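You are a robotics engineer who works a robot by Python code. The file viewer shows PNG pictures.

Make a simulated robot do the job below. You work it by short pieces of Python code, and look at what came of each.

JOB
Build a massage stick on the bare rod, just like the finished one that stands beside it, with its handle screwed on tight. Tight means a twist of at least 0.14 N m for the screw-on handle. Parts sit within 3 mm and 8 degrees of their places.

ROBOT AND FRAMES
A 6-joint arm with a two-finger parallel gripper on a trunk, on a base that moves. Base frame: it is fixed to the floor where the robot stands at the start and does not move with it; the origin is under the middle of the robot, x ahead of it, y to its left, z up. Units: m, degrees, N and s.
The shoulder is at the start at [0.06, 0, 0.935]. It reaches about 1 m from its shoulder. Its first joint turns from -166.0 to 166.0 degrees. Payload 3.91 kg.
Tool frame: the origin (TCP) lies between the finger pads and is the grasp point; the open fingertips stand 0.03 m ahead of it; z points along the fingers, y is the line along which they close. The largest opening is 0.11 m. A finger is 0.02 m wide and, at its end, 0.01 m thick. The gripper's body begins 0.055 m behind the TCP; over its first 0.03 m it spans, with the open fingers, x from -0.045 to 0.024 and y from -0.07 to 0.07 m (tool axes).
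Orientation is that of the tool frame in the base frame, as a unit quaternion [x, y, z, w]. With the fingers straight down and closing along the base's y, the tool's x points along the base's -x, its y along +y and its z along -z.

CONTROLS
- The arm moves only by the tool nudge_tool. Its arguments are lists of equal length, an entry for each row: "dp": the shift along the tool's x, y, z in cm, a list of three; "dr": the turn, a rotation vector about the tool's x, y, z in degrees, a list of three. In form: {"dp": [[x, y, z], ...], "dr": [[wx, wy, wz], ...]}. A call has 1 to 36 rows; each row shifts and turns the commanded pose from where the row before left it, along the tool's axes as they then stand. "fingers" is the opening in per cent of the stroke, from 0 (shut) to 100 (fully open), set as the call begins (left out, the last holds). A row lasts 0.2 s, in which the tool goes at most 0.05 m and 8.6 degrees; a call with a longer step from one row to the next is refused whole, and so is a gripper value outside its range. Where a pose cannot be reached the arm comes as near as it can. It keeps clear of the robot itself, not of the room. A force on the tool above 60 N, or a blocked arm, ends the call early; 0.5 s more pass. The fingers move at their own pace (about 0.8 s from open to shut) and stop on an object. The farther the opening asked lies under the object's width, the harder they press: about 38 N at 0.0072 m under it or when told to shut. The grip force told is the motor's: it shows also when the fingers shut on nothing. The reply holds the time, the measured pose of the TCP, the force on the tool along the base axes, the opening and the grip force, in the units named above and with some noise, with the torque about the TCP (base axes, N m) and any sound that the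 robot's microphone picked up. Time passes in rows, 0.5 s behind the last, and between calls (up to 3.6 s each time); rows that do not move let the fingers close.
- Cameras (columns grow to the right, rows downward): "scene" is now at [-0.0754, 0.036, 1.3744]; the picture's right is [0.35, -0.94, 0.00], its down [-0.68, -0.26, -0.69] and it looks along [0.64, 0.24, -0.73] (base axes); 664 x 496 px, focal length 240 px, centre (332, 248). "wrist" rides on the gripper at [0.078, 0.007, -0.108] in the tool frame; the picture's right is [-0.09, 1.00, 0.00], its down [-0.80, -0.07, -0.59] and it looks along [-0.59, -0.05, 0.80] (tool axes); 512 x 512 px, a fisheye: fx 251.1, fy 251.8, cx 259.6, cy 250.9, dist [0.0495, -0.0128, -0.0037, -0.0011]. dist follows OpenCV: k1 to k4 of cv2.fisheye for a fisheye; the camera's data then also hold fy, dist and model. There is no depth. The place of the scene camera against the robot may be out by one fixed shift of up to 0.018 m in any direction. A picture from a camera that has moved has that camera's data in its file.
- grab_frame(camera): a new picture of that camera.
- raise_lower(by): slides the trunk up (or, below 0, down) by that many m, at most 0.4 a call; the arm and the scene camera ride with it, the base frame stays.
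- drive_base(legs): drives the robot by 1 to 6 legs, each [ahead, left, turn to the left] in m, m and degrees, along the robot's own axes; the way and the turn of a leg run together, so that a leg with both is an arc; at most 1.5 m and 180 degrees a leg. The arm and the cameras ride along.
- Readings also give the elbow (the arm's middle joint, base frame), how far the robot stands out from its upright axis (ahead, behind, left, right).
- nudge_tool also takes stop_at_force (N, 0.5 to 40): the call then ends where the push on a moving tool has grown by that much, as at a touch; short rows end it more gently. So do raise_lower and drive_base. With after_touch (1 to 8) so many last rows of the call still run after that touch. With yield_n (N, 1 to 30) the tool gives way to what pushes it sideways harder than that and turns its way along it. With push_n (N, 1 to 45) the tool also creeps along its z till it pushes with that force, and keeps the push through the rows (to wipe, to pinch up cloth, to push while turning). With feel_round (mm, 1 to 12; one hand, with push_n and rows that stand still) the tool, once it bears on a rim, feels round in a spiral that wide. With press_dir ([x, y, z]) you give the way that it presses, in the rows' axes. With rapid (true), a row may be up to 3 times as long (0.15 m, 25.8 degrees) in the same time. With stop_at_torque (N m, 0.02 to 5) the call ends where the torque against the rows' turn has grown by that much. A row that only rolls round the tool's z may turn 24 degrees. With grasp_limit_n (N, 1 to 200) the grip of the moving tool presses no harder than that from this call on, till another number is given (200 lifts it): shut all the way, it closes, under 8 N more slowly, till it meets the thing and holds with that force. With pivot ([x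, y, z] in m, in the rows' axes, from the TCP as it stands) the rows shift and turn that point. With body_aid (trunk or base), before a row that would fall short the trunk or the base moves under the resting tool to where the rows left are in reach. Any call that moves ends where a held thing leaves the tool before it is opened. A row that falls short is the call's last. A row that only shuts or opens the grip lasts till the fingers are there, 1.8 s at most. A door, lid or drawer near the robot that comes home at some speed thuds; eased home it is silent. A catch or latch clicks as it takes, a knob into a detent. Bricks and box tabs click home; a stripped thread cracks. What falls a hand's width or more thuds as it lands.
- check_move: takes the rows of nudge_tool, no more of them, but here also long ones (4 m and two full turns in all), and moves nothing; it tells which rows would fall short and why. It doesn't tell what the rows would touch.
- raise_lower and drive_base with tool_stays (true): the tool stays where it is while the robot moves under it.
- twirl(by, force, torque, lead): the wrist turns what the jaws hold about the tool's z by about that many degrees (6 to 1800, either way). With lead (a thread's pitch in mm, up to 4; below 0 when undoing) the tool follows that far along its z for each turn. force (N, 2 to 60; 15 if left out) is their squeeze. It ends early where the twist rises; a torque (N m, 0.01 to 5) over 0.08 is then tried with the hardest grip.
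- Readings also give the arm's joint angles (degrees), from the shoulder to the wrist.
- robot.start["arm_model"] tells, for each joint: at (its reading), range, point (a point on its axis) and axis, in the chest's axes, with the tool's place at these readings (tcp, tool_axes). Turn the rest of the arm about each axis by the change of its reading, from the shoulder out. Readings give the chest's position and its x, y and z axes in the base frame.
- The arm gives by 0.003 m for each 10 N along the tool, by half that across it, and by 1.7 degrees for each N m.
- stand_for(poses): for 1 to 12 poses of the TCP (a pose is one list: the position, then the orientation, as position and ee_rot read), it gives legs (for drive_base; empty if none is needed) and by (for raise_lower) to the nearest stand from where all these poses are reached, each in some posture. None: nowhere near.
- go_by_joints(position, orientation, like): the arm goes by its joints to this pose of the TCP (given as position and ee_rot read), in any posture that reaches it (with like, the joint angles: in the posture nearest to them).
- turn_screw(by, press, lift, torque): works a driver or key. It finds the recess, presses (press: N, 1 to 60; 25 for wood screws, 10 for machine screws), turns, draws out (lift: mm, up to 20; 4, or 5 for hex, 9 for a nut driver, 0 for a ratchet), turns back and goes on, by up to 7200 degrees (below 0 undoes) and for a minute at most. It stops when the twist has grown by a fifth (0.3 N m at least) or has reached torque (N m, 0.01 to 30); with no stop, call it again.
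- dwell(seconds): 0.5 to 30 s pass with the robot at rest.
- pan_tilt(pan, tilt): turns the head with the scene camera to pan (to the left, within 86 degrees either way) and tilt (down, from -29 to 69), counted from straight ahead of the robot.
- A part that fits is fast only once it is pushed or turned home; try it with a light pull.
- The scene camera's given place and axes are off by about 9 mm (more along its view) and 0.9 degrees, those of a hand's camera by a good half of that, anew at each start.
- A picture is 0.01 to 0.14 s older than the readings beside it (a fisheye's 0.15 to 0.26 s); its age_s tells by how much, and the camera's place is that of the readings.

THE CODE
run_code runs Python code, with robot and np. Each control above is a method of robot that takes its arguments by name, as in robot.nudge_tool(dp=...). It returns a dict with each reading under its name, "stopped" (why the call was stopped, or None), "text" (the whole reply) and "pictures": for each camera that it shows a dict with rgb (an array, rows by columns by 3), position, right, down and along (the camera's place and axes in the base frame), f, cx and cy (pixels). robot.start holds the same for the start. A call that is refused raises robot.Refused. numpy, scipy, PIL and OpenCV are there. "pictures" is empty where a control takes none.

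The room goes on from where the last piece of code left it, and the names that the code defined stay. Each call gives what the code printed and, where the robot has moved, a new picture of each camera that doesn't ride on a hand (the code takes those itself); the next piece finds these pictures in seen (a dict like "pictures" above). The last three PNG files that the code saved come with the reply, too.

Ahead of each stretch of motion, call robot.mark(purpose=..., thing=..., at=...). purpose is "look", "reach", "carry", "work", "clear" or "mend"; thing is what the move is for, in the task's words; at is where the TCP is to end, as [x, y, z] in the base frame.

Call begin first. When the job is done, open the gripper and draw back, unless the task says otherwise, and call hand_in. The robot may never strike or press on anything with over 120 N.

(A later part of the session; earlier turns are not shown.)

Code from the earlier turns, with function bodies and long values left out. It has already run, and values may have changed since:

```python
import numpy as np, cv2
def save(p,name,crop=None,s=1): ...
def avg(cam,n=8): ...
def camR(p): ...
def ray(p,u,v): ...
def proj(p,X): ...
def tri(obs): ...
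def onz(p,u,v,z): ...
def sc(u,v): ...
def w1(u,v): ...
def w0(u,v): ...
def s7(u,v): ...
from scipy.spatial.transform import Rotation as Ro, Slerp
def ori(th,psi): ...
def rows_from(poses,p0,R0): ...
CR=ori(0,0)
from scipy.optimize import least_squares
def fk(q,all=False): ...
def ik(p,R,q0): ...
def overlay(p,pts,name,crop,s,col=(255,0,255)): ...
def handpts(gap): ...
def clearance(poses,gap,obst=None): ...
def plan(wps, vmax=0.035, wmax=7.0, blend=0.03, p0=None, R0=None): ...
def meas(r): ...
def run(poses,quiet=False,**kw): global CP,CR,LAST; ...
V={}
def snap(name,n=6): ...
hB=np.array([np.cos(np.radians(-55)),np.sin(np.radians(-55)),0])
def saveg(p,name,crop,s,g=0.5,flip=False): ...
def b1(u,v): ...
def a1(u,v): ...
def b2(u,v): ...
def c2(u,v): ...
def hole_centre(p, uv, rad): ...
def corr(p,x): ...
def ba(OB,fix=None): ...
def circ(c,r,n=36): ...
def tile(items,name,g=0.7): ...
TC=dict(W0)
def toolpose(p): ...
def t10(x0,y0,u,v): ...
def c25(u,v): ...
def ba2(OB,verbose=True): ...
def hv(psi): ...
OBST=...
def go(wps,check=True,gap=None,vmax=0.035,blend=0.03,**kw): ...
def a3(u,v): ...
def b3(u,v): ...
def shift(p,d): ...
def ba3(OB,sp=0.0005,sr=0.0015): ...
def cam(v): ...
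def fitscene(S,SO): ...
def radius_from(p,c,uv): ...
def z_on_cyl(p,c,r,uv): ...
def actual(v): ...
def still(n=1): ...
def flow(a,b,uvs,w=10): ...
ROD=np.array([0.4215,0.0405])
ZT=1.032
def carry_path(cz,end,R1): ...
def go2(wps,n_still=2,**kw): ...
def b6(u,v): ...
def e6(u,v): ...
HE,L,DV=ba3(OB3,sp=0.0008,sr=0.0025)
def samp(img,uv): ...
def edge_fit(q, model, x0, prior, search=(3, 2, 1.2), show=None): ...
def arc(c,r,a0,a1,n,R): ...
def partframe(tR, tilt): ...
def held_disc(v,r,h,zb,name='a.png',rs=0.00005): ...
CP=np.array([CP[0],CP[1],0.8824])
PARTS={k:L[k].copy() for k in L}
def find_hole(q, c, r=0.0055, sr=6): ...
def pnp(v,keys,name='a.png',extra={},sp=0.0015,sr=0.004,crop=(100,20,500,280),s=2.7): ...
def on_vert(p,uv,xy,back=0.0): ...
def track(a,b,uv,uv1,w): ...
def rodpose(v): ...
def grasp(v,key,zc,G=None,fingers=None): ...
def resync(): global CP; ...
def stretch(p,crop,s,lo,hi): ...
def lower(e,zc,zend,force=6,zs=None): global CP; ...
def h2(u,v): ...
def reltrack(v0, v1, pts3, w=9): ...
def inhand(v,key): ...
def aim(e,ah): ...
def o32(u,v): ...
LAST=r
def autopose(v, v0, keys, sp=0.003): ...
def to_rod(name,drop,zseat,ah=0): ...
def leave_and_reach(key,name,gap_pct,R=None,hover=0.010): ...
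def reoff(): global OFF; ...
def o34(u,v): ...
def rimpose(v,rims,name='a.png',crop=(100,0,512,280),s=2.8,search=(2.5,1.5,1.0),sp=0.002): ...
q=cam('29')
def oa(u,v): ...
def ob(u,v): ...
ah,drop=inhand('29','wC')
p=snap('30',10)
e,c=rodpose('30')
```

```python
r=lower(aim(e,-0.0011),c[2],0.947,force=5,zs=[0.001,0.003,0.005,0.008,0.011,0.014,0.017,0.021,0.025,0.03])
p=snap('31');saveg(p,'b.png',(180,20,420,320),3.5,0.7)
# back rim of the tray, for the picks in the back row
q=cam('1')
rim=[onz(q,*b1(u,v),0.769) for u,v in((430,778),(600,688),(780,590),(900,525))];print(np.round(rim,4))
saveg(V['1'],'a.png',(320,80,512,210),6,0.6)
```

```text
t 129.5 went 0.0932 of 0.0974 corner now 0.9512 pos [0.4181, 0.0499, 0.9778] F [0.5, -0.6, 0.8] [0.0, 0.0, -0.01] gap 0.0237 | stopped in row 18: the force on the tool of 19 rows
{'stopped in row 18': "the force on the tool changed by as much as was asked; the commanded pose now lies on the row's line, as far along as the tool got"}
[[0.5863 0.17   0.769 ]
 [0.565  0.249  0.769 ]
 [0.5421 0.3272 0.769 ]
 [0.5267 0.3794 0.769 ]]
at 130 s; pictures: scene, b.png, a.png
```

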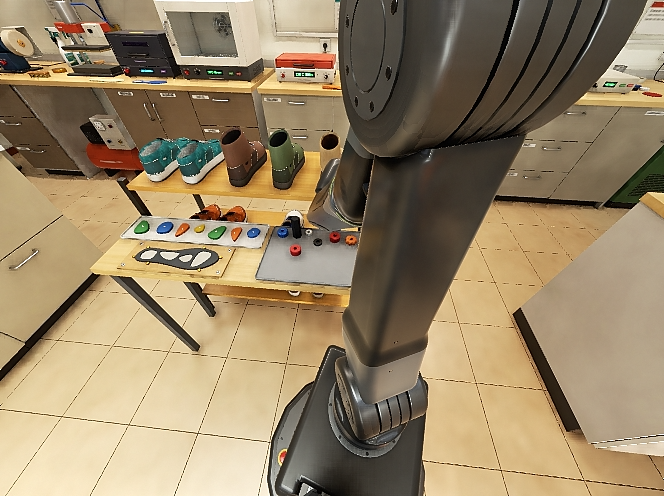

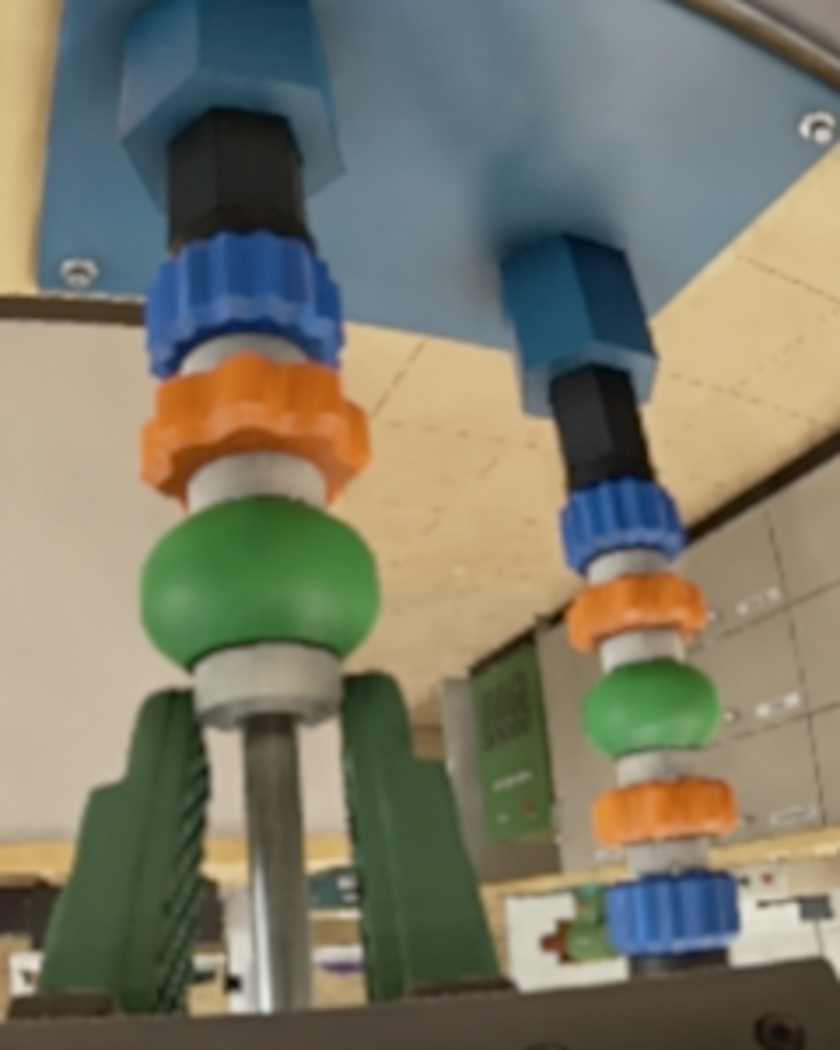

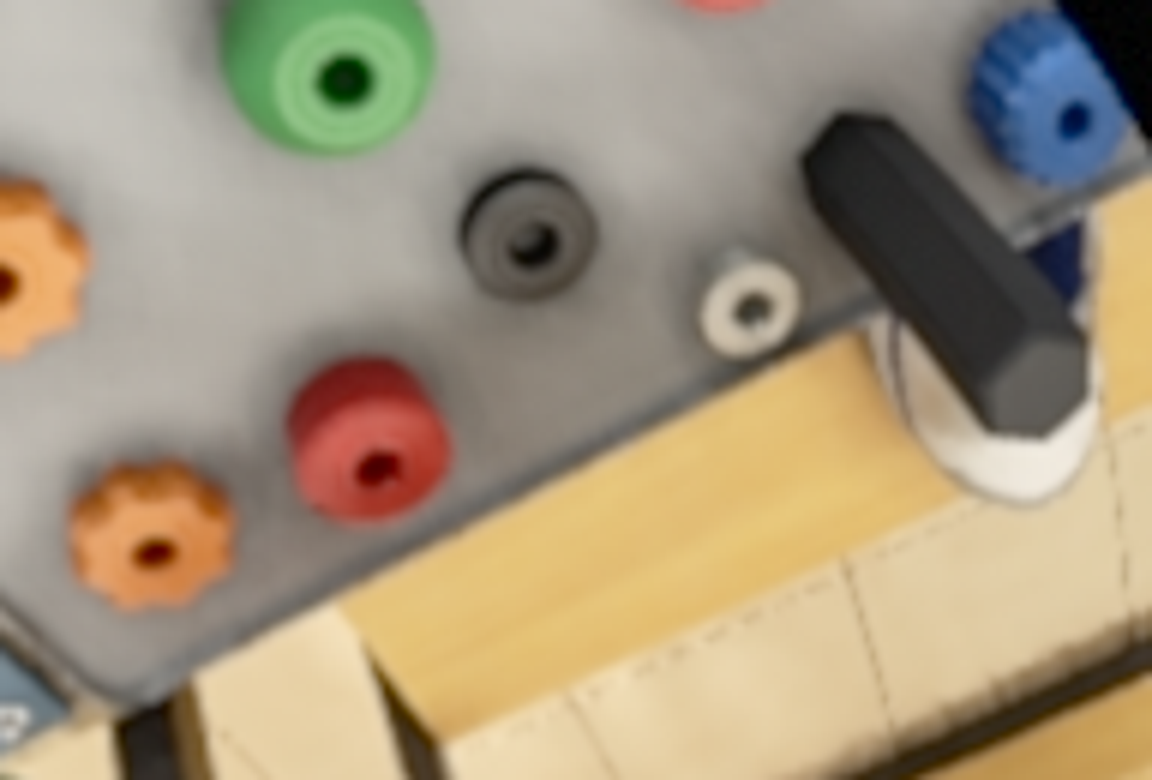

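```python
def plane(p,uvs):
    D=np.array([ray(p,*uv) for uv in uvs]);n=np.linalg.svd(D)[2][-1];return n,n@p['position']
def line_at_y(pl,y):
    A=np.array([[n[0],n[2]] for n,d in pl]);b=np.array([d-n[1]*y for n,d in pl]);return np.linalg.lstsq(A,b,rcond=None)[0]
def o6(u,v): return np.array([320+u/6-.5,80+v/6-.5])
P1=plane(cam('1'),[o6(200,672),o6(338,602),o6(600,465),o6(860,326)])
P29=plane(cam('29'),[oa(100,368),oa(500,292),oa(550,281),oa(900,203),oa(950,192)])
for y in(0.2,0.345,0.43): print('rim top outer edge at y',y,np.round(line_at_y([P1,P29],y),4))
print('inner foot',[np.round(onz(cam('1'),*o6(u,v),0.7645),4) for u,v in((330,578),(600,438),(840,306))])
# finger profile on its near face (x=+0.01)
qt=corr(TC,HE)
def on_x(uv,x=0.0096):
    d=ray(qt,*uv);return qt['position']+d*(x-qt['position'][0])/d[0]
saveg(V['22'],'a.png',(270,200,350,315),9,0.6)
saveg(V['24'],'b.png',(400,80,512,290),5,0.45)
saveg(V['1'],'c.png',(440,90,512,165),12,0.45)
```

```text
rim top outer edge at y 0.2 [0.5812 0.768 ]
rim top outer edge at y 0.345 [0.541  0.7687]
rim top outer edge at y 0.43 [0.5175 0.7691]
inner foot [array([0.5691, 0.2238, 0.7645]), array([0.5487, 0.3032, 0.7645]), array([0.5278, 0.373 , 0.7645])]
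at 130 s; pictures: a.png, b.png, c.png
```

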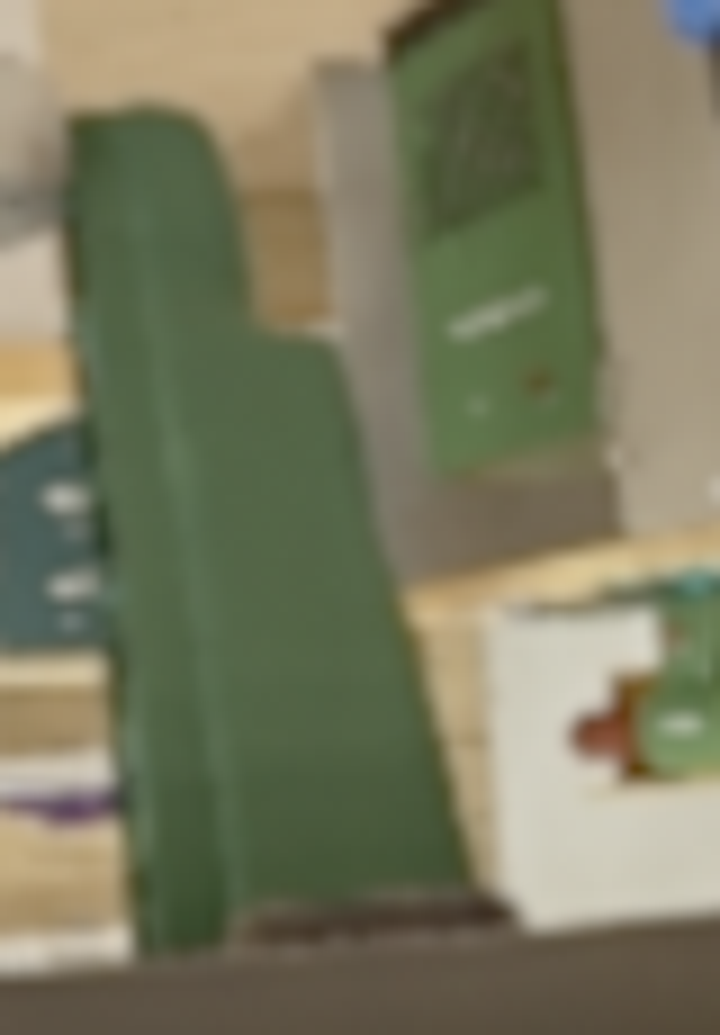

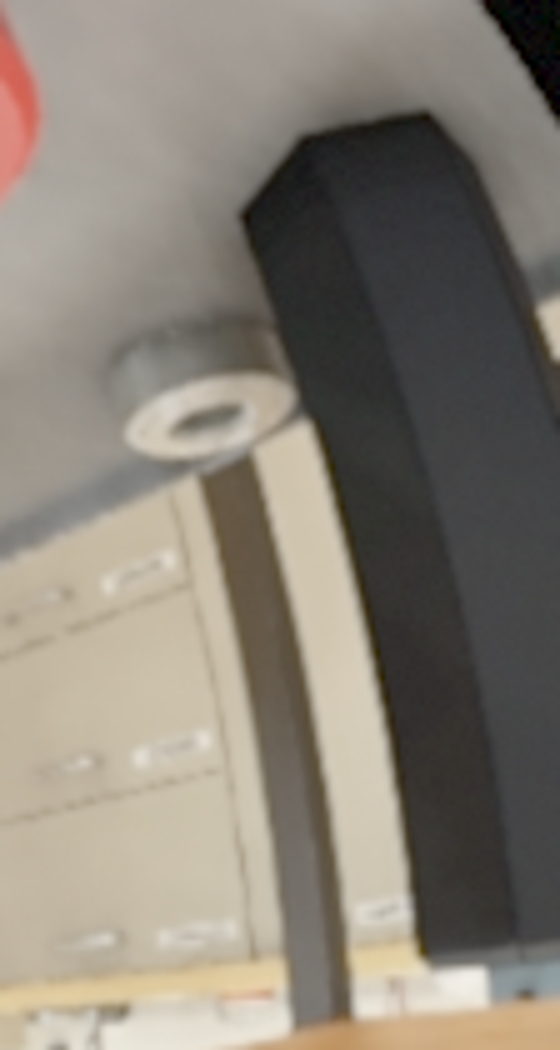

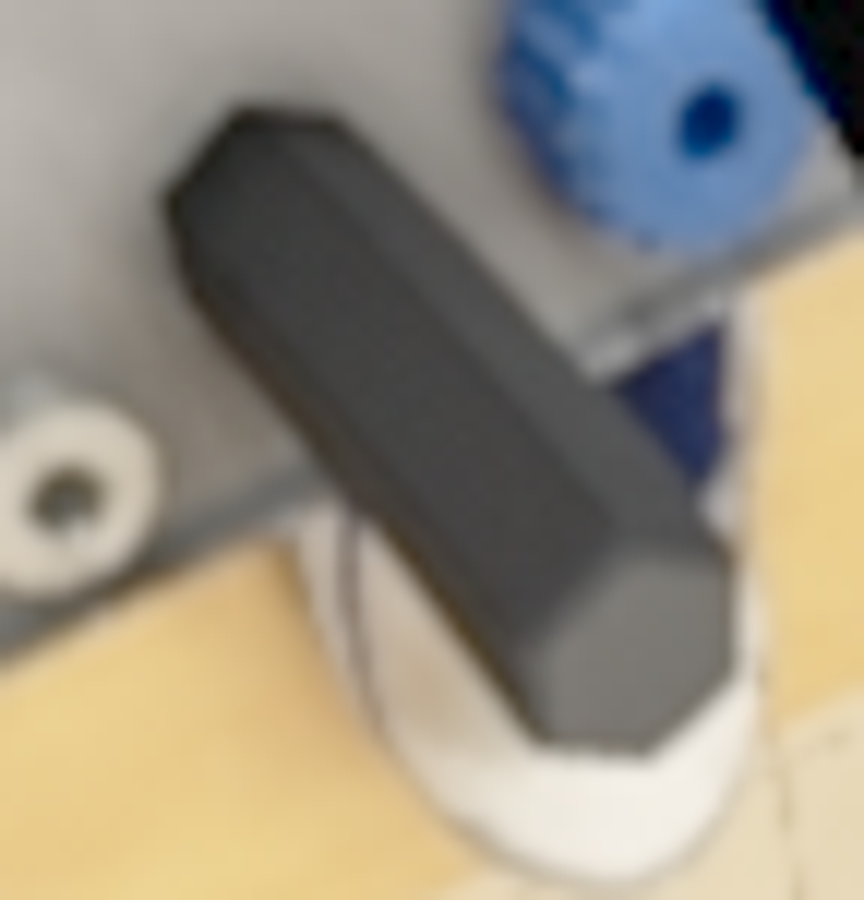

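```python
def f9(u,v): return np.array([270+u/9-.5,200+v/9-.5])
for uv in((70,118),(215,135),(255,320),(345,345),(410,620),(475,885),(520,915),(135,950)):
    P=on_x(f9(*uv));print(uv,'thick',round((P[1]-0.0234/2)*1000,1),'z',round(P[2]*1000,1))
def c12(u,v): return np.array([440+u/12-.5,90+v/12-.5])
def b5(u,v): return np.array([400+u/5-.5,80+v/5-.5])
foot=[onz(cam('1'),*c12(*uv),0.7645) for uv in((185,290),(163,203),(238,107),(335,115))];print(np.round(foot,4))
foot24=[onz(cam('24'),*b5(*uv),0.7645) for uv in((241,214),(303,137),(431,113))];print(np.round(foot24,4))
top=[onz(cam('1'),*c12(*uv),0.845) for uv in((525,650),(625,540),(730,555),(738,660),(648,757),(535,748))];print(np.round(top,4),np.mean(top,0))
def hexfit(P):
    P=np.array(P)[:,:2];n=len(P)
    best=None
    for sg in(1,-1):
        f=lambda x:(x[:2]+x[2]*np.c_[np.cos(x[3]+sg*np.arange(n)*np.pi/3),np.sin(x[3]+sg*np.arange(n)*np.pi/3)]-P).ravel()
        for a0 in range(6):
            s_=least_squares(f,[.487,.379,.015,a0],bounds=([0,0,0.005,-20],[1,1,.03,20]))
            if best is None or s_.cost<best.cost: best=s_
    return np.round(best.x[:3],4),round(np.degrees(best.x[3])%60,1),np.sqrt(2*best.cost/n)
print(hexfit(foot),hexfit(foot24),hexfit(top))
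print('handle top z', z_on_cyl(cam('24'),np.array([.4872,.3786]),0.0150,b5(515,958)))
```

```text
(70, 118) thick 1.2 z 29.0
(215, 135) thick 10.5 z 25.1
(255, 320) thick 10.4 z 2.8
(345, 345) thick 15.1 z -0.4
(410, 620) thick 14.6 z -24.1
(475, 885) thick 14.6 z -41.4
(520, 915) thick 16.1 z -43.4
(135, 950) thick -0.1 z -43.4
[[0.496  0.3668 0.7645]
 [0.4833 0.3648 0.7645]
 [0.4731 0.3759 0.7645]
 [0.4772 0.389  0.7645]]
[[0.4814 0.3641 0.7645]
 [0.4715 0.3758 0.7645]
 [0.4774 0.3908 0.7645]]
[[0.4854 0.3657 0.845 ]
 [0.4745 0.3773 0.845 ]
 [0.4796 0.3911 0.845 ]
 [0.4937 0.3936 0.845 ]
 [0.5041 0.3829 0.845 ]
 [0.4988 0.3679 0.845 ]] [0.48936185 0.37976836 0.845     ]
(array([0.4871, 0.3782, 0.0143]), np.float64(11.0), np.float64(0.000696079983626935)) (array([0.487 , 0.3785, 0.0156]), np.float64(8.9), np.float64(0.00020767338265751563)) (array([0.4894, 0.3798, 0.0149]), np.float64(11.3), np.float64(0.0005415764451794125))
handle top z 0.8484192485270399
at 130 s; pictures: none, as the robot has not moved
```

```python
GV=np.array([0,0,0.03]);RV=ori(0,-50);hV=hv(-50)
OBST['handle']=(0.487,0.3785,0.76,0.848,0.015);OBST['redA']=(0.518,0.2427,0.76,0.786,0.018);OBST['stack']=(0.4215,0.0402,0.76,0.96,0.021)
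def handpts(gap):
    P=[]
    for s in(-1,1):
        for x in(-.01,0,.01):
            for z in np.linspace(-.055,.03,18):
                for t in (0,0.005,0.01 if z>0.002 else 0.0155): P.append([x,s*(gap/2+t),z])
    for x in np.linspace(-.045,.024,12):
        for y in np.linspace(-.072,.072,25):
            for z in np.linspace(-.135,-.055,7): P.append([x,y,z])
    for a in np.linspace(0,6.28,16):
        for z in np.linspace(-.26,-.135,8): P.append([.055*np.cos(a),.055*np.sin(a),z])
    for x in(.055,.08,.105):
        for y in(-.02,.007,.034):
            for z in(-.1,-.125,-.15): P.append([x,y,z])
    return np.array(P)
off=np.array(LAST['position'])-CP+np.array([-0.002,-0.001,-0.002]);print(off)
robot.mark(purpose='clear',thing='massage stick',at=(CP-0.045*hB).tolist())
run(still(1),fingers=51,quiet=True)
c=PARTS['orB'];robot.mark(purpose='reach',thing='second orange roller',at=[c[0],c[1],0.797])
e_=np.r_[c[:2],0.791]-RV@GV-off
w=[(CP-0.05*hB+[0,0,0.004],CR),(e_+[-0.02,-0.005,0.075],ori(8,-51)),(e_+[0,0,0.03],RV),(e_,RV)]
path=plan(w,blend=0.015);print(clearance(path[3:],0.056))
r=go2(w,n_still=3,blend=0.015)
p=snap('32');save(p,'b.png',None,2)
q=cam('32');overlay(q,np.vstack([circ(PARTS[k],.0055,12) for k in ['kA','orB','redA','wD']]+[[PARTS['scr1'],PARTS['scr2'],PARTS['scr3']]]),'a.png',(30,0,450,300),2.7)
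```

```text
[ 0.00034876 -0.0002952  -0.00506814]
{'rod': np.float64(0.03), 'model': np.float64(0.085), 'handle': np.float64(0.11), 'redB': np.float64(0.158), 'blueB': np.float64(0.189), 'sock': np.float64(0.098), 'redA': np.float64(0.025), 'stack': np.float64(0.014)}
15 {'rod': 0.023, 'redA': 0.025, 'stack': 0.007}
t 133.3 pos [0.529  0.1843 0.8194] err mm [ 2.3  0.2 -6.7] rot err [-0.36  0.04 -0.05] F [-0.5, 0.4, -0.4] M [-0.02, -0.02, 0.03] gap 0.0566 0.1 stopped None
at 133 s; pictures: scene, b.png, a.png
```

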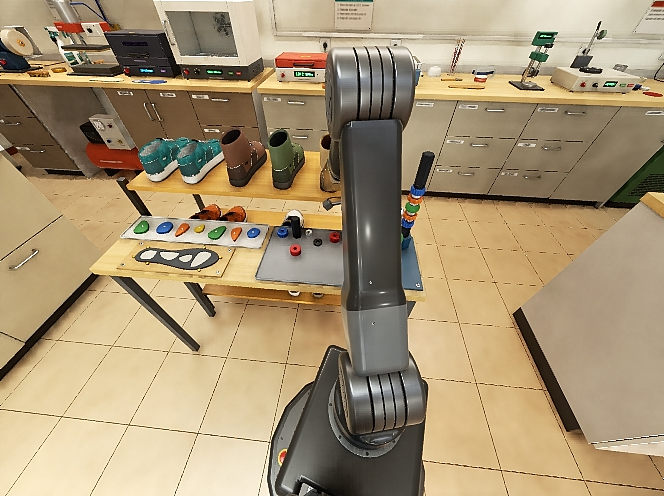

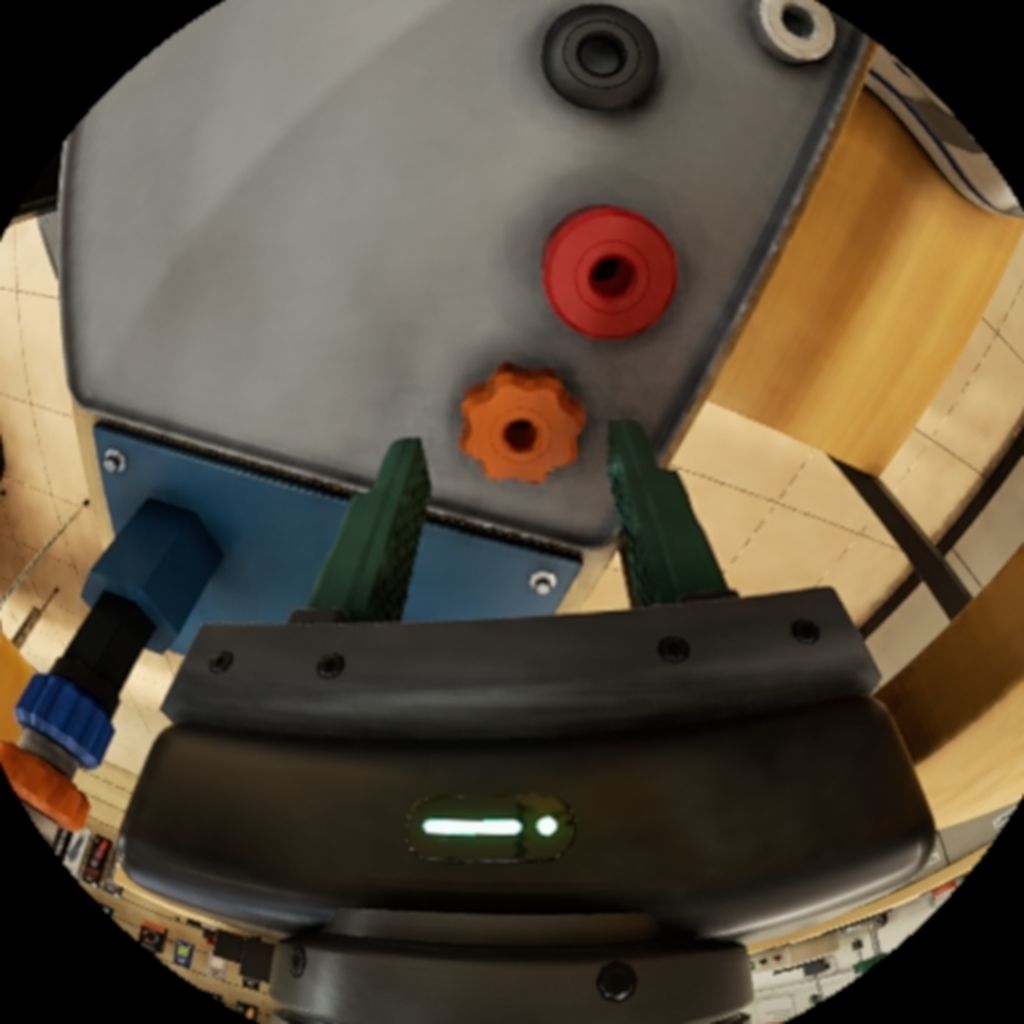

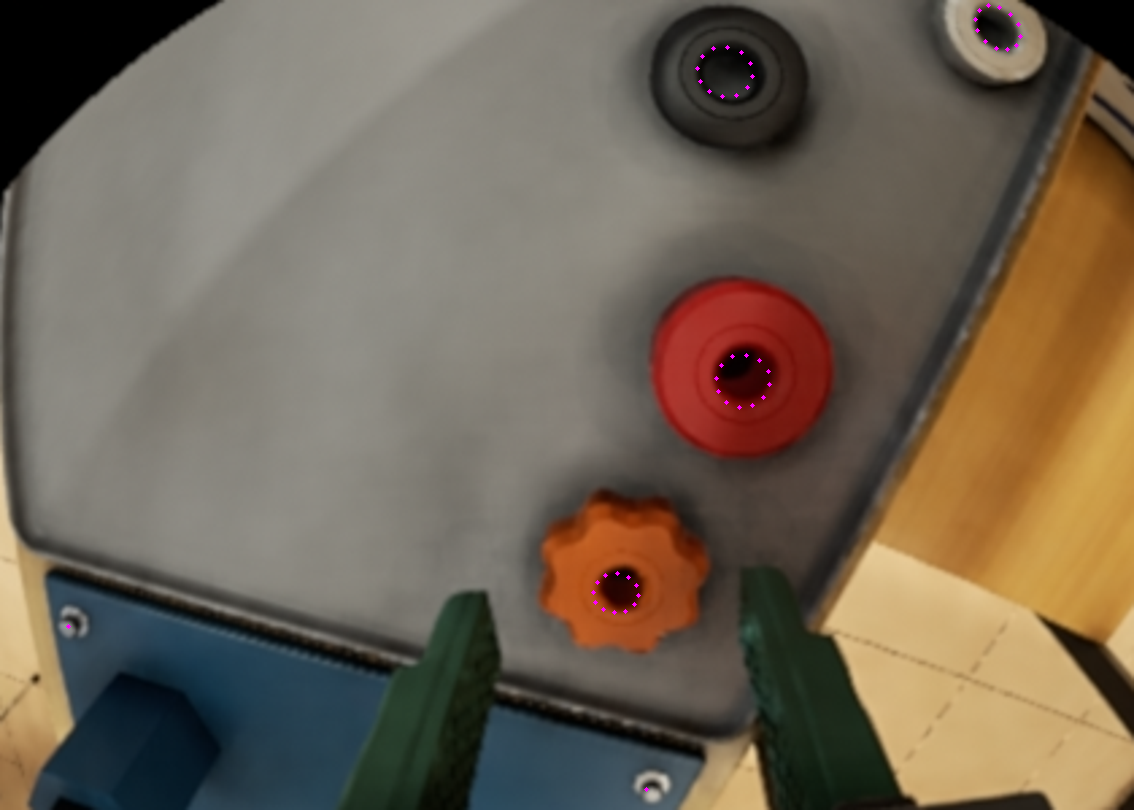

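```python
def o27(u,v): return np.array([30+u/2.7-.5,v/2.7-.5])
obs=pnp('32',[],extra={'kA':o27(730,73),'redA':o27(745,373),'orB':o27(622,590),'wD':o27(997,27),'scr1':o27(71,623),'scr2':o27(651,789)},sp=0.002)
r=grasp('32','orB',0.7675,G=GV)
p=snap('33');q=cam('33')
overlay(q,np.vstack([circ(PARTS[k],.0055,12) for k in ['kA','orB','redA','wD']]+[[PARTS['scr1'],PARTS['scr2'],PARTS['scr3']]]),'a.png',(30,0,450,320),2.7)
```

```text
pose fix [ 0.6 -2.9  0.7] [ 0.6   0.48 -0.09] {'kA': [-0.2, -0.8], 'redA': [1.1, 0.9], 'orB': [-0.3, -0.4], 'wD': [0.1, 0.2], 'scr1': [0.1, 0.2], 'scr2': [-0.2, -0.2]}
corner minus commanded corner mm [ 0.1 -1.9 -6.5] rot [ 0.16  0.48 -0.1 ]
shift [  0.3   1.6 -21.9]
6 {'redA': 0.021}
t 135.0 pos [0.5276 0.1875 0.7983] err mm [ 0.6  1.7 -5.8] rot err [-0.41 -0.06 -0.05] F [0.7, -0.1, 0.2] M [0.02, 0.01, -0.03] gap 0.0566 0.1 stopped None
t 136.0 pos [0.5277 0.1877 0.7985] err mm [ 0.7  1.9 -5.6] rot err [-0.62  0.29  0.1 ] F [-0.3, -0.1, 0.1] M [0.02, -0.02, -0.01] gap 0.0405 38.3 stopped None
at 136 s; pictures: scene, a.png
```

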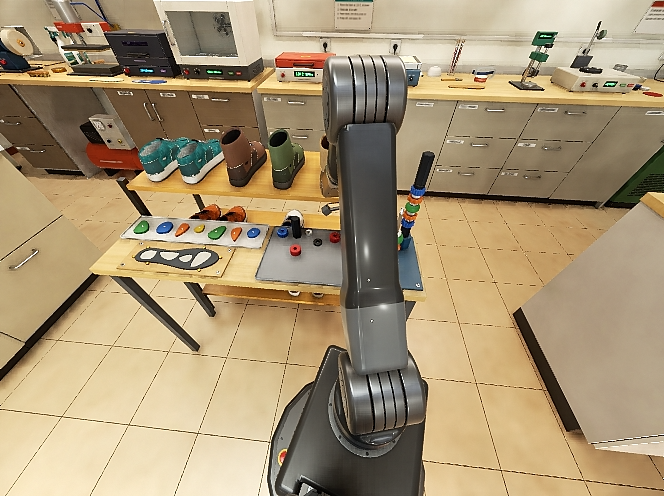

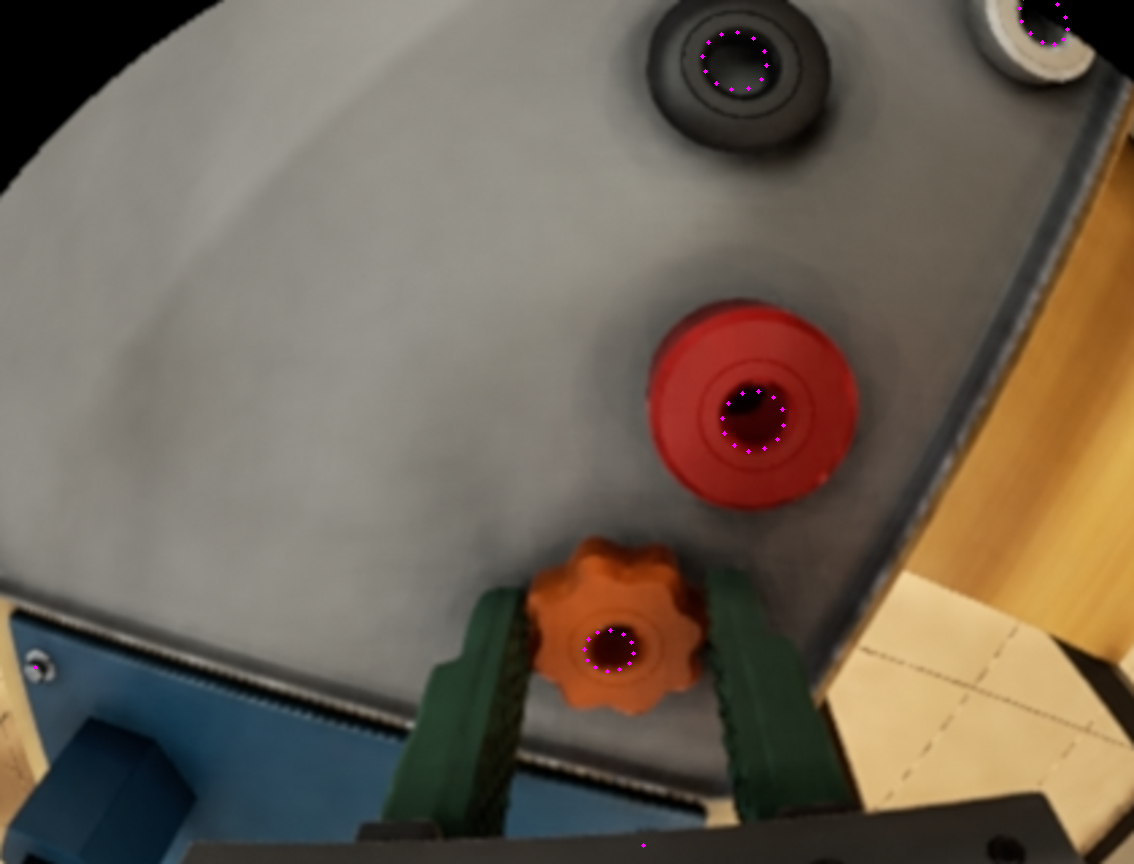

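```python
obs=pnp('33',[],extra={'kA':o27(741,64),'orB':o27(614,649),'scr1':o27(38,667),'wD':o27(1044,20),'redA':o27(755,414)},sp=0.002)
def inhandV(v,uv,ztop):
    tp,tR=actual(v);P=onz(cam(v),*uv,ztop);g=tR.T@(P-tp);tip=(tp+tR@GV)[2]
    print('hole in tool mm',np.round(g*1000,2),'hangs',round((tip-0.7645)*1000,2));return g,tip-0.7645
g,drop=inhandV('33',o27(614,649),0.7793)
def to_rodV(name,g,drop,zseat,lift=0.05,R=None,hover=0.012):
    R=RV if R is None else R
    robot.mark(purpose='carry',thing=name,at=(np.r_[ROD,zseat+drop+0.03]).tolist())
    off=np.array(LAST['position'])-CP+np.array([0,0,0.001]);gg=np.array([g[0],g[1],0.03])
    end=np.r_[L['rodtop'][:2],ZT+hover+drop]-R@gg-off+[0.0005,0.001,0]
    d=np.r_[CP[:2]-end[:2],0];d/=np.linalg.norm(d)
    w=[(CP+[0,0,lift],CR),(end+0.085*d+[0,0,0.006],R),(end,R)]
    return go2(w,n_still=3)
r=to_rodV('second orange roller',g,drop,0.958)
p=snap('34',10);save(p,'b.png',None,2);q=cam('34')
rodline=np.array([[0.4215,0.0402,z] for z in np.arange(0.96,1.032,0.01)])
overlay(q,np.vstack([circ(PARTS[k],.0055,8) for k in ['kA','redA','redB']]+[[PARTS['scr1'],PARTS['scr2'],PARTS['scr3']],rodline]),'a.png',(150,40,470,300),3.6)
```

```text
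pose fix [-0.7 -1.2  0.9] [ 0.22  0.04 -0.06] {'kA': [-0.8, -0.8], 'orB': [-0.1, -0.2], 'scr1': [0.0, -0.1], 'wD': [-0.0, 0.2], 'redA': [1.1, 1.8]}
corner minus commanded corner mm [-1.   0.2 -5.5] rot [-0.45  0.34 -0.04]
hole in tool mm [-2.51 -0.64 19.35] hangs 4.14
17 {'rod': 0.023, 'redA': 0.021}
t 139.5 pos [0.4221 0.0427 1.0783] err mm [ 2.   1.2 -4.5] rot err [-0.51 -0.01  0.1 ] F [-0.1, 0.6, -0.7] M [0.0, 0.02, 0.02] gap 0.0405 37.7 stopped None
at 140 s; pictures: scene, b.png, a.png
```

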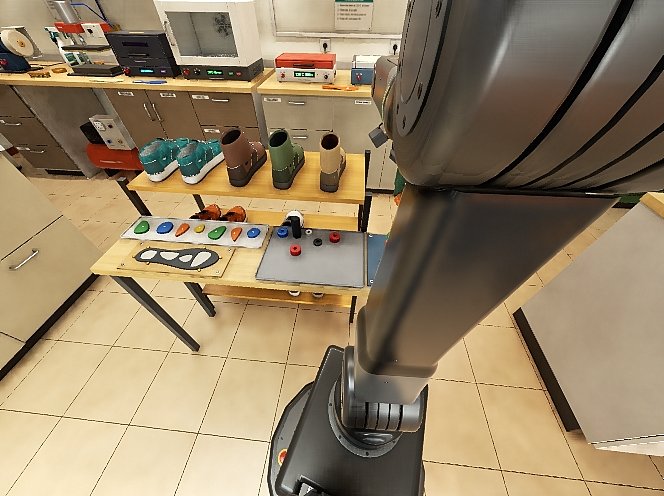

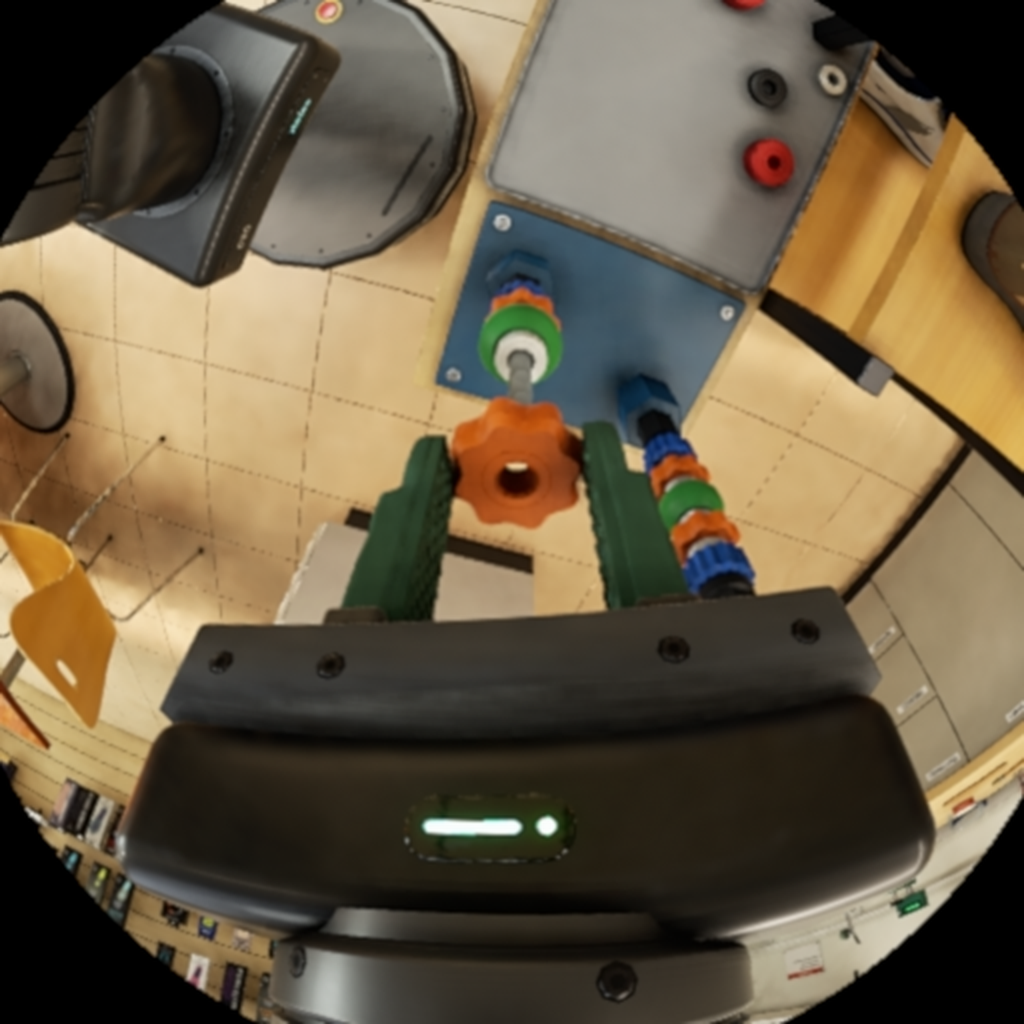

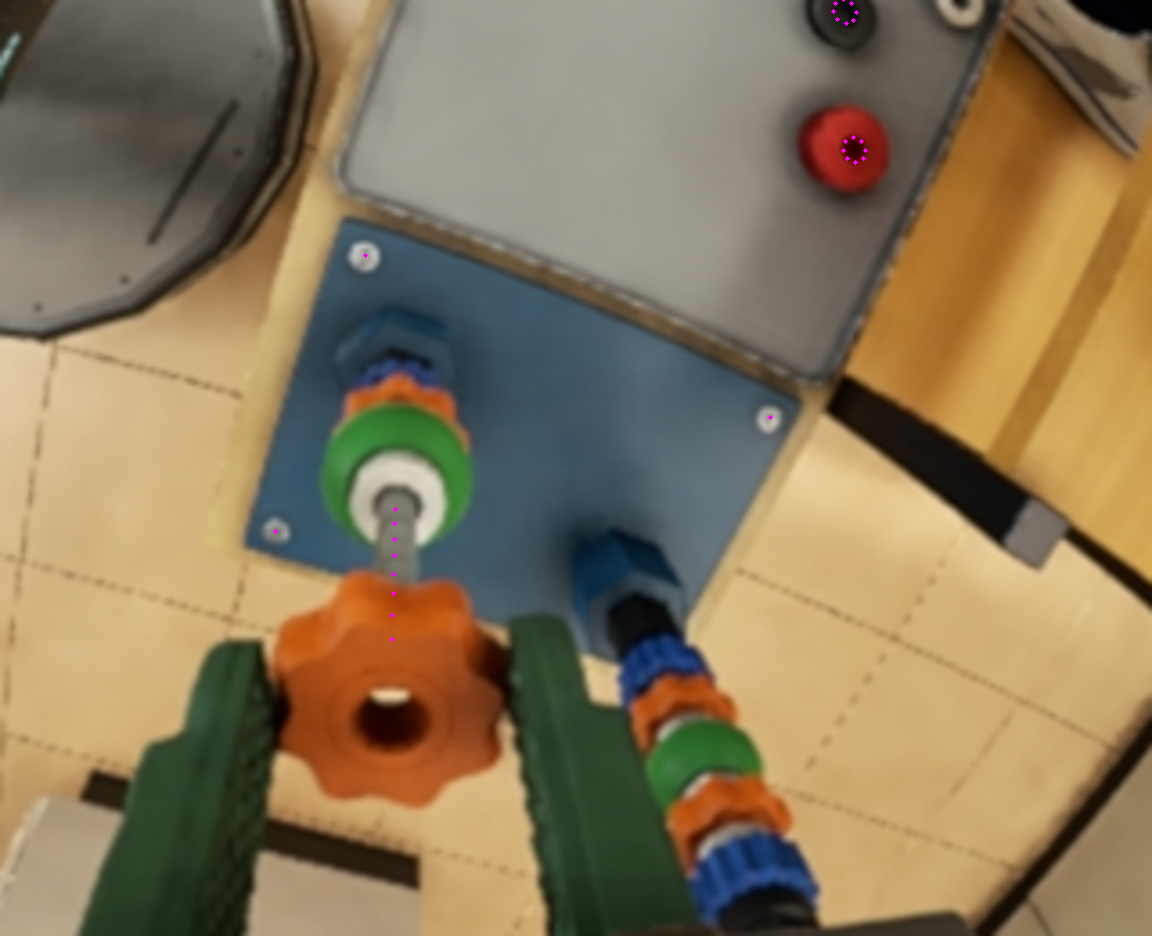

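```python
saveg(V['34'],'a.png',(220,140,300,270),8,0.8)
```

```text
at 140 s; pictures: a.png
```

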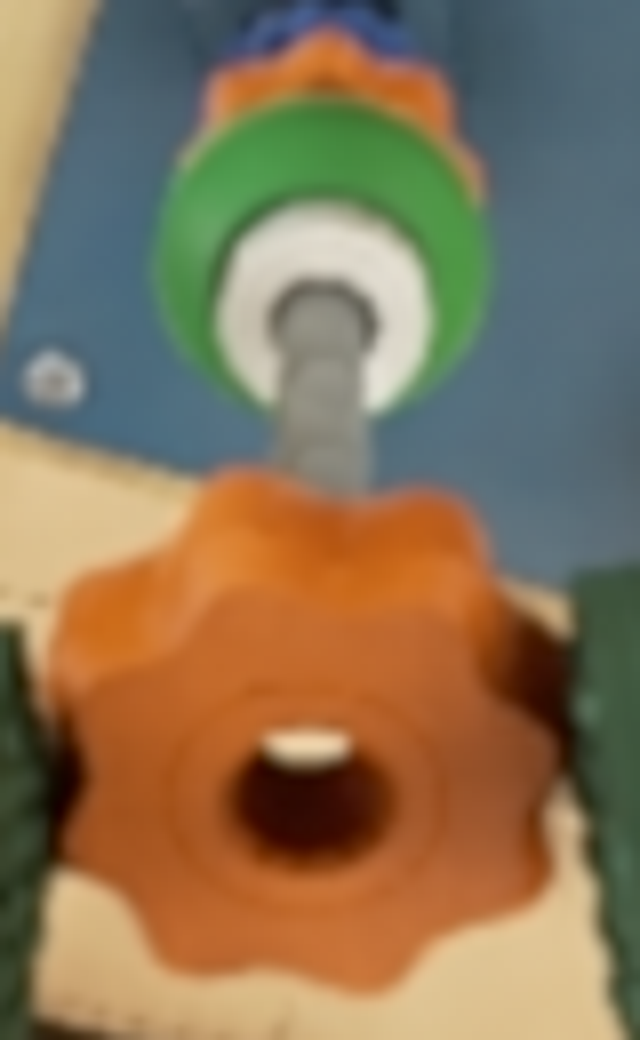

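```python
def o36(u,v): return np.array([150+u/3.6-.5,40+v/3.6-.5])
def o8(u,v): return np.array([220+u/8-.5,140+v/8-.5])
def poseV(v,ptsuv,rodpx,top=None):
    ks=list(ptsuv);X=np.array([PARTS[k] for k in ks]);U=np.array([ptsuv[k] for k in ks]);RXY=L['rodtop'][:2]*.5+L['rodbase'][:2]*.5
    def f(d):
        q=corr(shift(V[v],d),HE);res=list((proj(q,X)-U).ravel()/0.3)
        for uv in rodpx:
            dd=ray(q,*uv)[:2];dd/=np.linalg.norm(dd);w=RXY-q['position'][:2];res.append((w[0]*dd[1]-w[1]*dd[0])/0.00015)
        if top is not None: res+=list((onz(q,*top[0],top[1])[:2]-RXY)/0.0006)
        return np.r_[res,d[:3]/0.0015,d[3:]/0.004]
    s_=least_squares(f,np.zeros(6),x_scale=.001);DV[v]=s_.x;cov=np.linalg.inv(s_.jac.T@s_.jac)
    print('fix',np.round(s_.x[:3]*1000,1),np.round(np.degrees(s_.x[3:]),2),'sd',np.round(np.sqrt(np.diag(cov))[:3]*1000,2),'res',np.round(s_.fun[:-6],1))
    return RXY
def offsetV(v,uv,gz,RXY):
    tp,tR=actual(v);qt=corr(TC,HE);d=ray(qt,*uv);g=qt['position']+d*(gz-qt['position'][2])/d[2];P=tp+tR@g;e=np.r_[RXY-P[:2],0]
    print('hole in tool',np.round(g*1000,2),'world',np.round(P,4),'rod is ahead %.2f side %.2f'%(e@hV*1000,e@RV[:,1]*1000),'tilt',np.round(np.degrees(Ro.from_matrix(tR@V[v]['cR'].T).as_rotvec()),2))
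    return e,(tp+tR@GV)
PV={'scr1':o36(364,256),'scr2':o36(769,418),'scr3':o8(55,381),'redA':o36(853,149),'kA':h2(768,87),'wD':h2(833,79)}
RXY=poseV('34',PV,[o8(323,450),o8(323,380)],(o8(324,327),0.9575))
e,c=offsetV('34',o8(309,802),g[2],RXY)
```

```text
fix [-1.3 -0.4  0.6] [ 0.08 -0.18 -0.01] sd [0.53 0.72 0.63] res [ 1.3  0.2  0.3 -0.4 -0.7  0.4  0.3  1.2  0.3 -1.1 -0.7 -0.   0.4 -0.
  0.3 -0.2]
hole in tool [-2.49  0.1  19.35] world [0.4201 0.0409 1.06  ] rod is ahead 1.41 side 0.66 tilt [-0.31  0.02 -0.06]
at 140 s; pictures: none, as the robot has not moved
```

```python
ZS=[0.002,0.005,0.008,0.011,0.014,0.017,0.021,0.026,0.031]
r=lower(e,c[2],0.9615,force=6,zs=ZS)
p=snap('35');save(p,'b.png',None,2)
```

```text
t 145.2 went 0.0886 of 0.0879 corner now 0.9608 pos [0.4231, 0.0431, 0.9897] F [0.0, -0.3, 2.2] [-0.01, -0.02, 0.0] gap 0.0405 | stopped in row 17: the force on the tool of 17 rows
{'stopped in row 17': "the force on the tool changed by as much as was asked; the commanded pose now lies on the row's line, as far along as the tool got"}
at 145 s; pictures: scene, b.png
```

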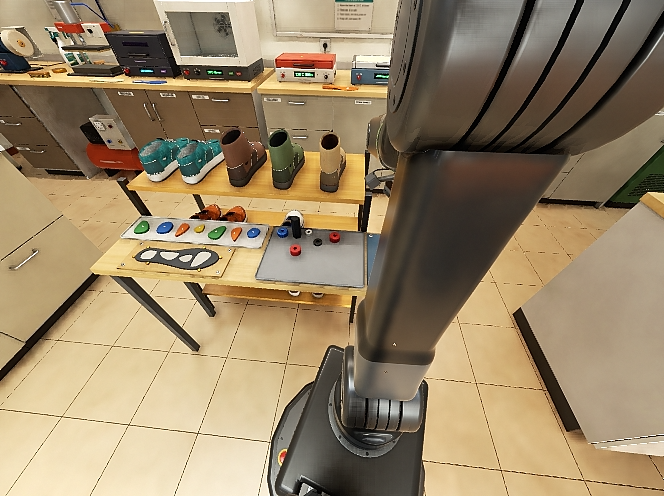

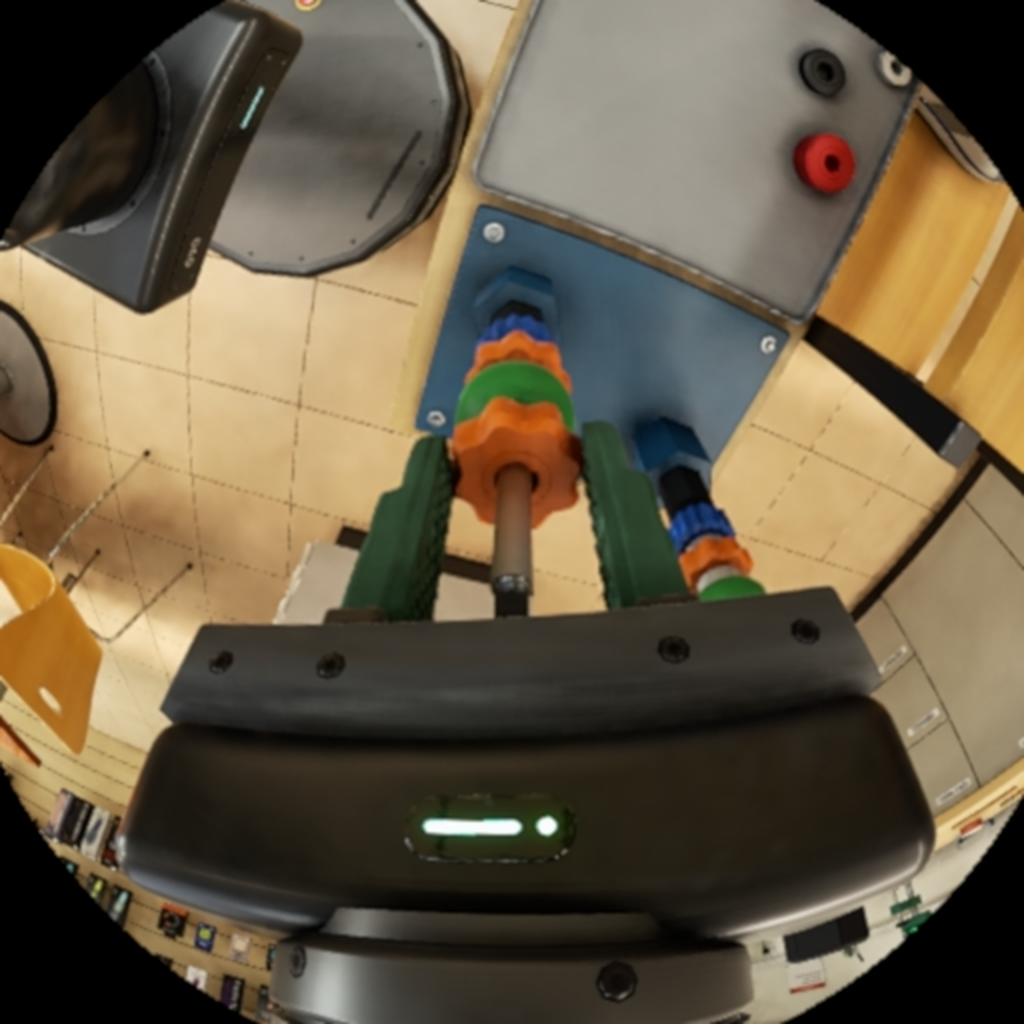

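```python
def hexpts(c,r,a0):
    v=c+r*np.c_[np.cos(np.radians(a0+60*np.arange(7))),np.sin(np.radians(a0+60*np.arange(7)))]
    return np.vstack([np.linspace(v[i],v[i+1],12) for i in range(6)])
def margins(psi,ox,gap,c,hc,rimpt=np.array([0.5362,0.345]),n=np.array([0.961,0.277])):
    h=hv(psi)[:2];y=np.array([-h[1],h[0]]);c=c+ox*h
    tips=np.array([c+a*h+b*y for a in(-.01,.01) for b in(-gap/2-.0105,gap/2+.0105)])
    mr=((rimpt-tips)@n).min()
    H=hexpts(hc,0.015,10)-c;a=np.abs(H@h)-0.01;b=np.abs(np.abs(H@y)-(gap/2+.0078))-.0078
    mh=np.hypot(np.maximum(a,0),np.maximum(b,0)).min();return round(mr*1000,1),round(mh*1000,1)
for psi in(4,0,-3,-6,-10,-15,-20):
    print(psi,[margins(psi,ox,0.032,PARTS['wD'][:2],np.array([0.487,0.3785])) for ox in(-0.003,0,0.003)])
```

```text
4 [(np.float64(8.8), np.float64(0.0)), (np.float64(5.9), np.float64(2.2)), (np.float64(2.9), np.float64(4.9))]
0 [(np.float64(7.1), np.float64(1.2)), (np.float64(4.2), np.float64(3.9)), (np.float64(1.4), np.float64(6.7))]
-3 [(np.float64(5.9), np.float64(2.5)), (np.float64(3.1), np.float64(5.3)), (np.float64(0.2), np.float64(8.2))]
-6 [(np.float64(4.8), np.float64(3.9)), (np.float64(2.0), np.float64(6.8)), (np.float64(-0.8), np.float64(9.7))]
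-10 [(np.float64(3.3), np.float64(5.8)), (np.float64(0.6), np.float64(8.8)), (np.float64(-2.1), np.float64(11.7))]
-15 [(np.float64(1.5), np.float64(8.4)), (np.float64(-1.0), np.float64(11.4)), (np.float64(-3.6), np.float64(14.4))]
-20 [(np.float64(-0.1), np.float64(11.1)), (np.float64(-2.5), np.float64(14.1)), (np.float64(-4.9), np.float64(17.1))]
at 145 s; pictures: none, as the robot has not moved
```

```python
def leaveV(gap_pct):
    e_=CP-0.04*hV+[0,0,0.012]
    robot.mark(purpose='clear',thing='massage stick',at=e_.tolist())
    path=still(1)+plan([(e_,CR)],vmax=0.03)
    return run(path,fingers=gap_pct,quiet=True)
leaveV(49)
off=np.array(LAST['position'])-CP+np.array([0,0,-0.001]);print(off)
RD=ori(0,-8);c=PARTS['wD'][:2]-0.0025*hv(-8)[:2]
robot.mark(purpose='reach',thing='fourth white spacer',at=[c[0],c[1],0.7975])
e_=np.r_[c,0.860]-RD@GV-off
OBST['stack']=(0.4215,0.0402,0.76,0.973,0.021)
r=go2([(CP+[-0.005,0.05,0],CR),(e_+[0,-0.03,0.03],RD),(e_,RD)],n_still=3,blend=0.02,fingers=29,gap=0.034)
p=snap('36',10);save(p,'b.png',None,2);q=cam('36')
overlay(q,np.vstack([circ(PARTS[k],.0055,8) for k in ['kA','redA','redB','wD','blueB']]+[np.c_[hexpts(np.array([.487,.3785]),.015,10)[::4],np.full(18,z)] for z in(0.7645,0.848)]),'a.png',(130,40,430,290),3.8)
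```

```text
[ 0.00118355  0.00078384 -0.00546227]
16 {'rod': 0.029, 'handle': 0.018, 'stack': 0.017}
t 150.5 pos [0.5115 0.347  0.8876] err mm [ 0.9  2.7 -7.9] rot err [-0.69 -0.07  0.2 ] F [0.4, -0.6, -0.5] M [0.0, 0.02, 0.0] gap 0.0317 0.1 stopped None
at 151 s; pictures: scene, b.png, a.png
```

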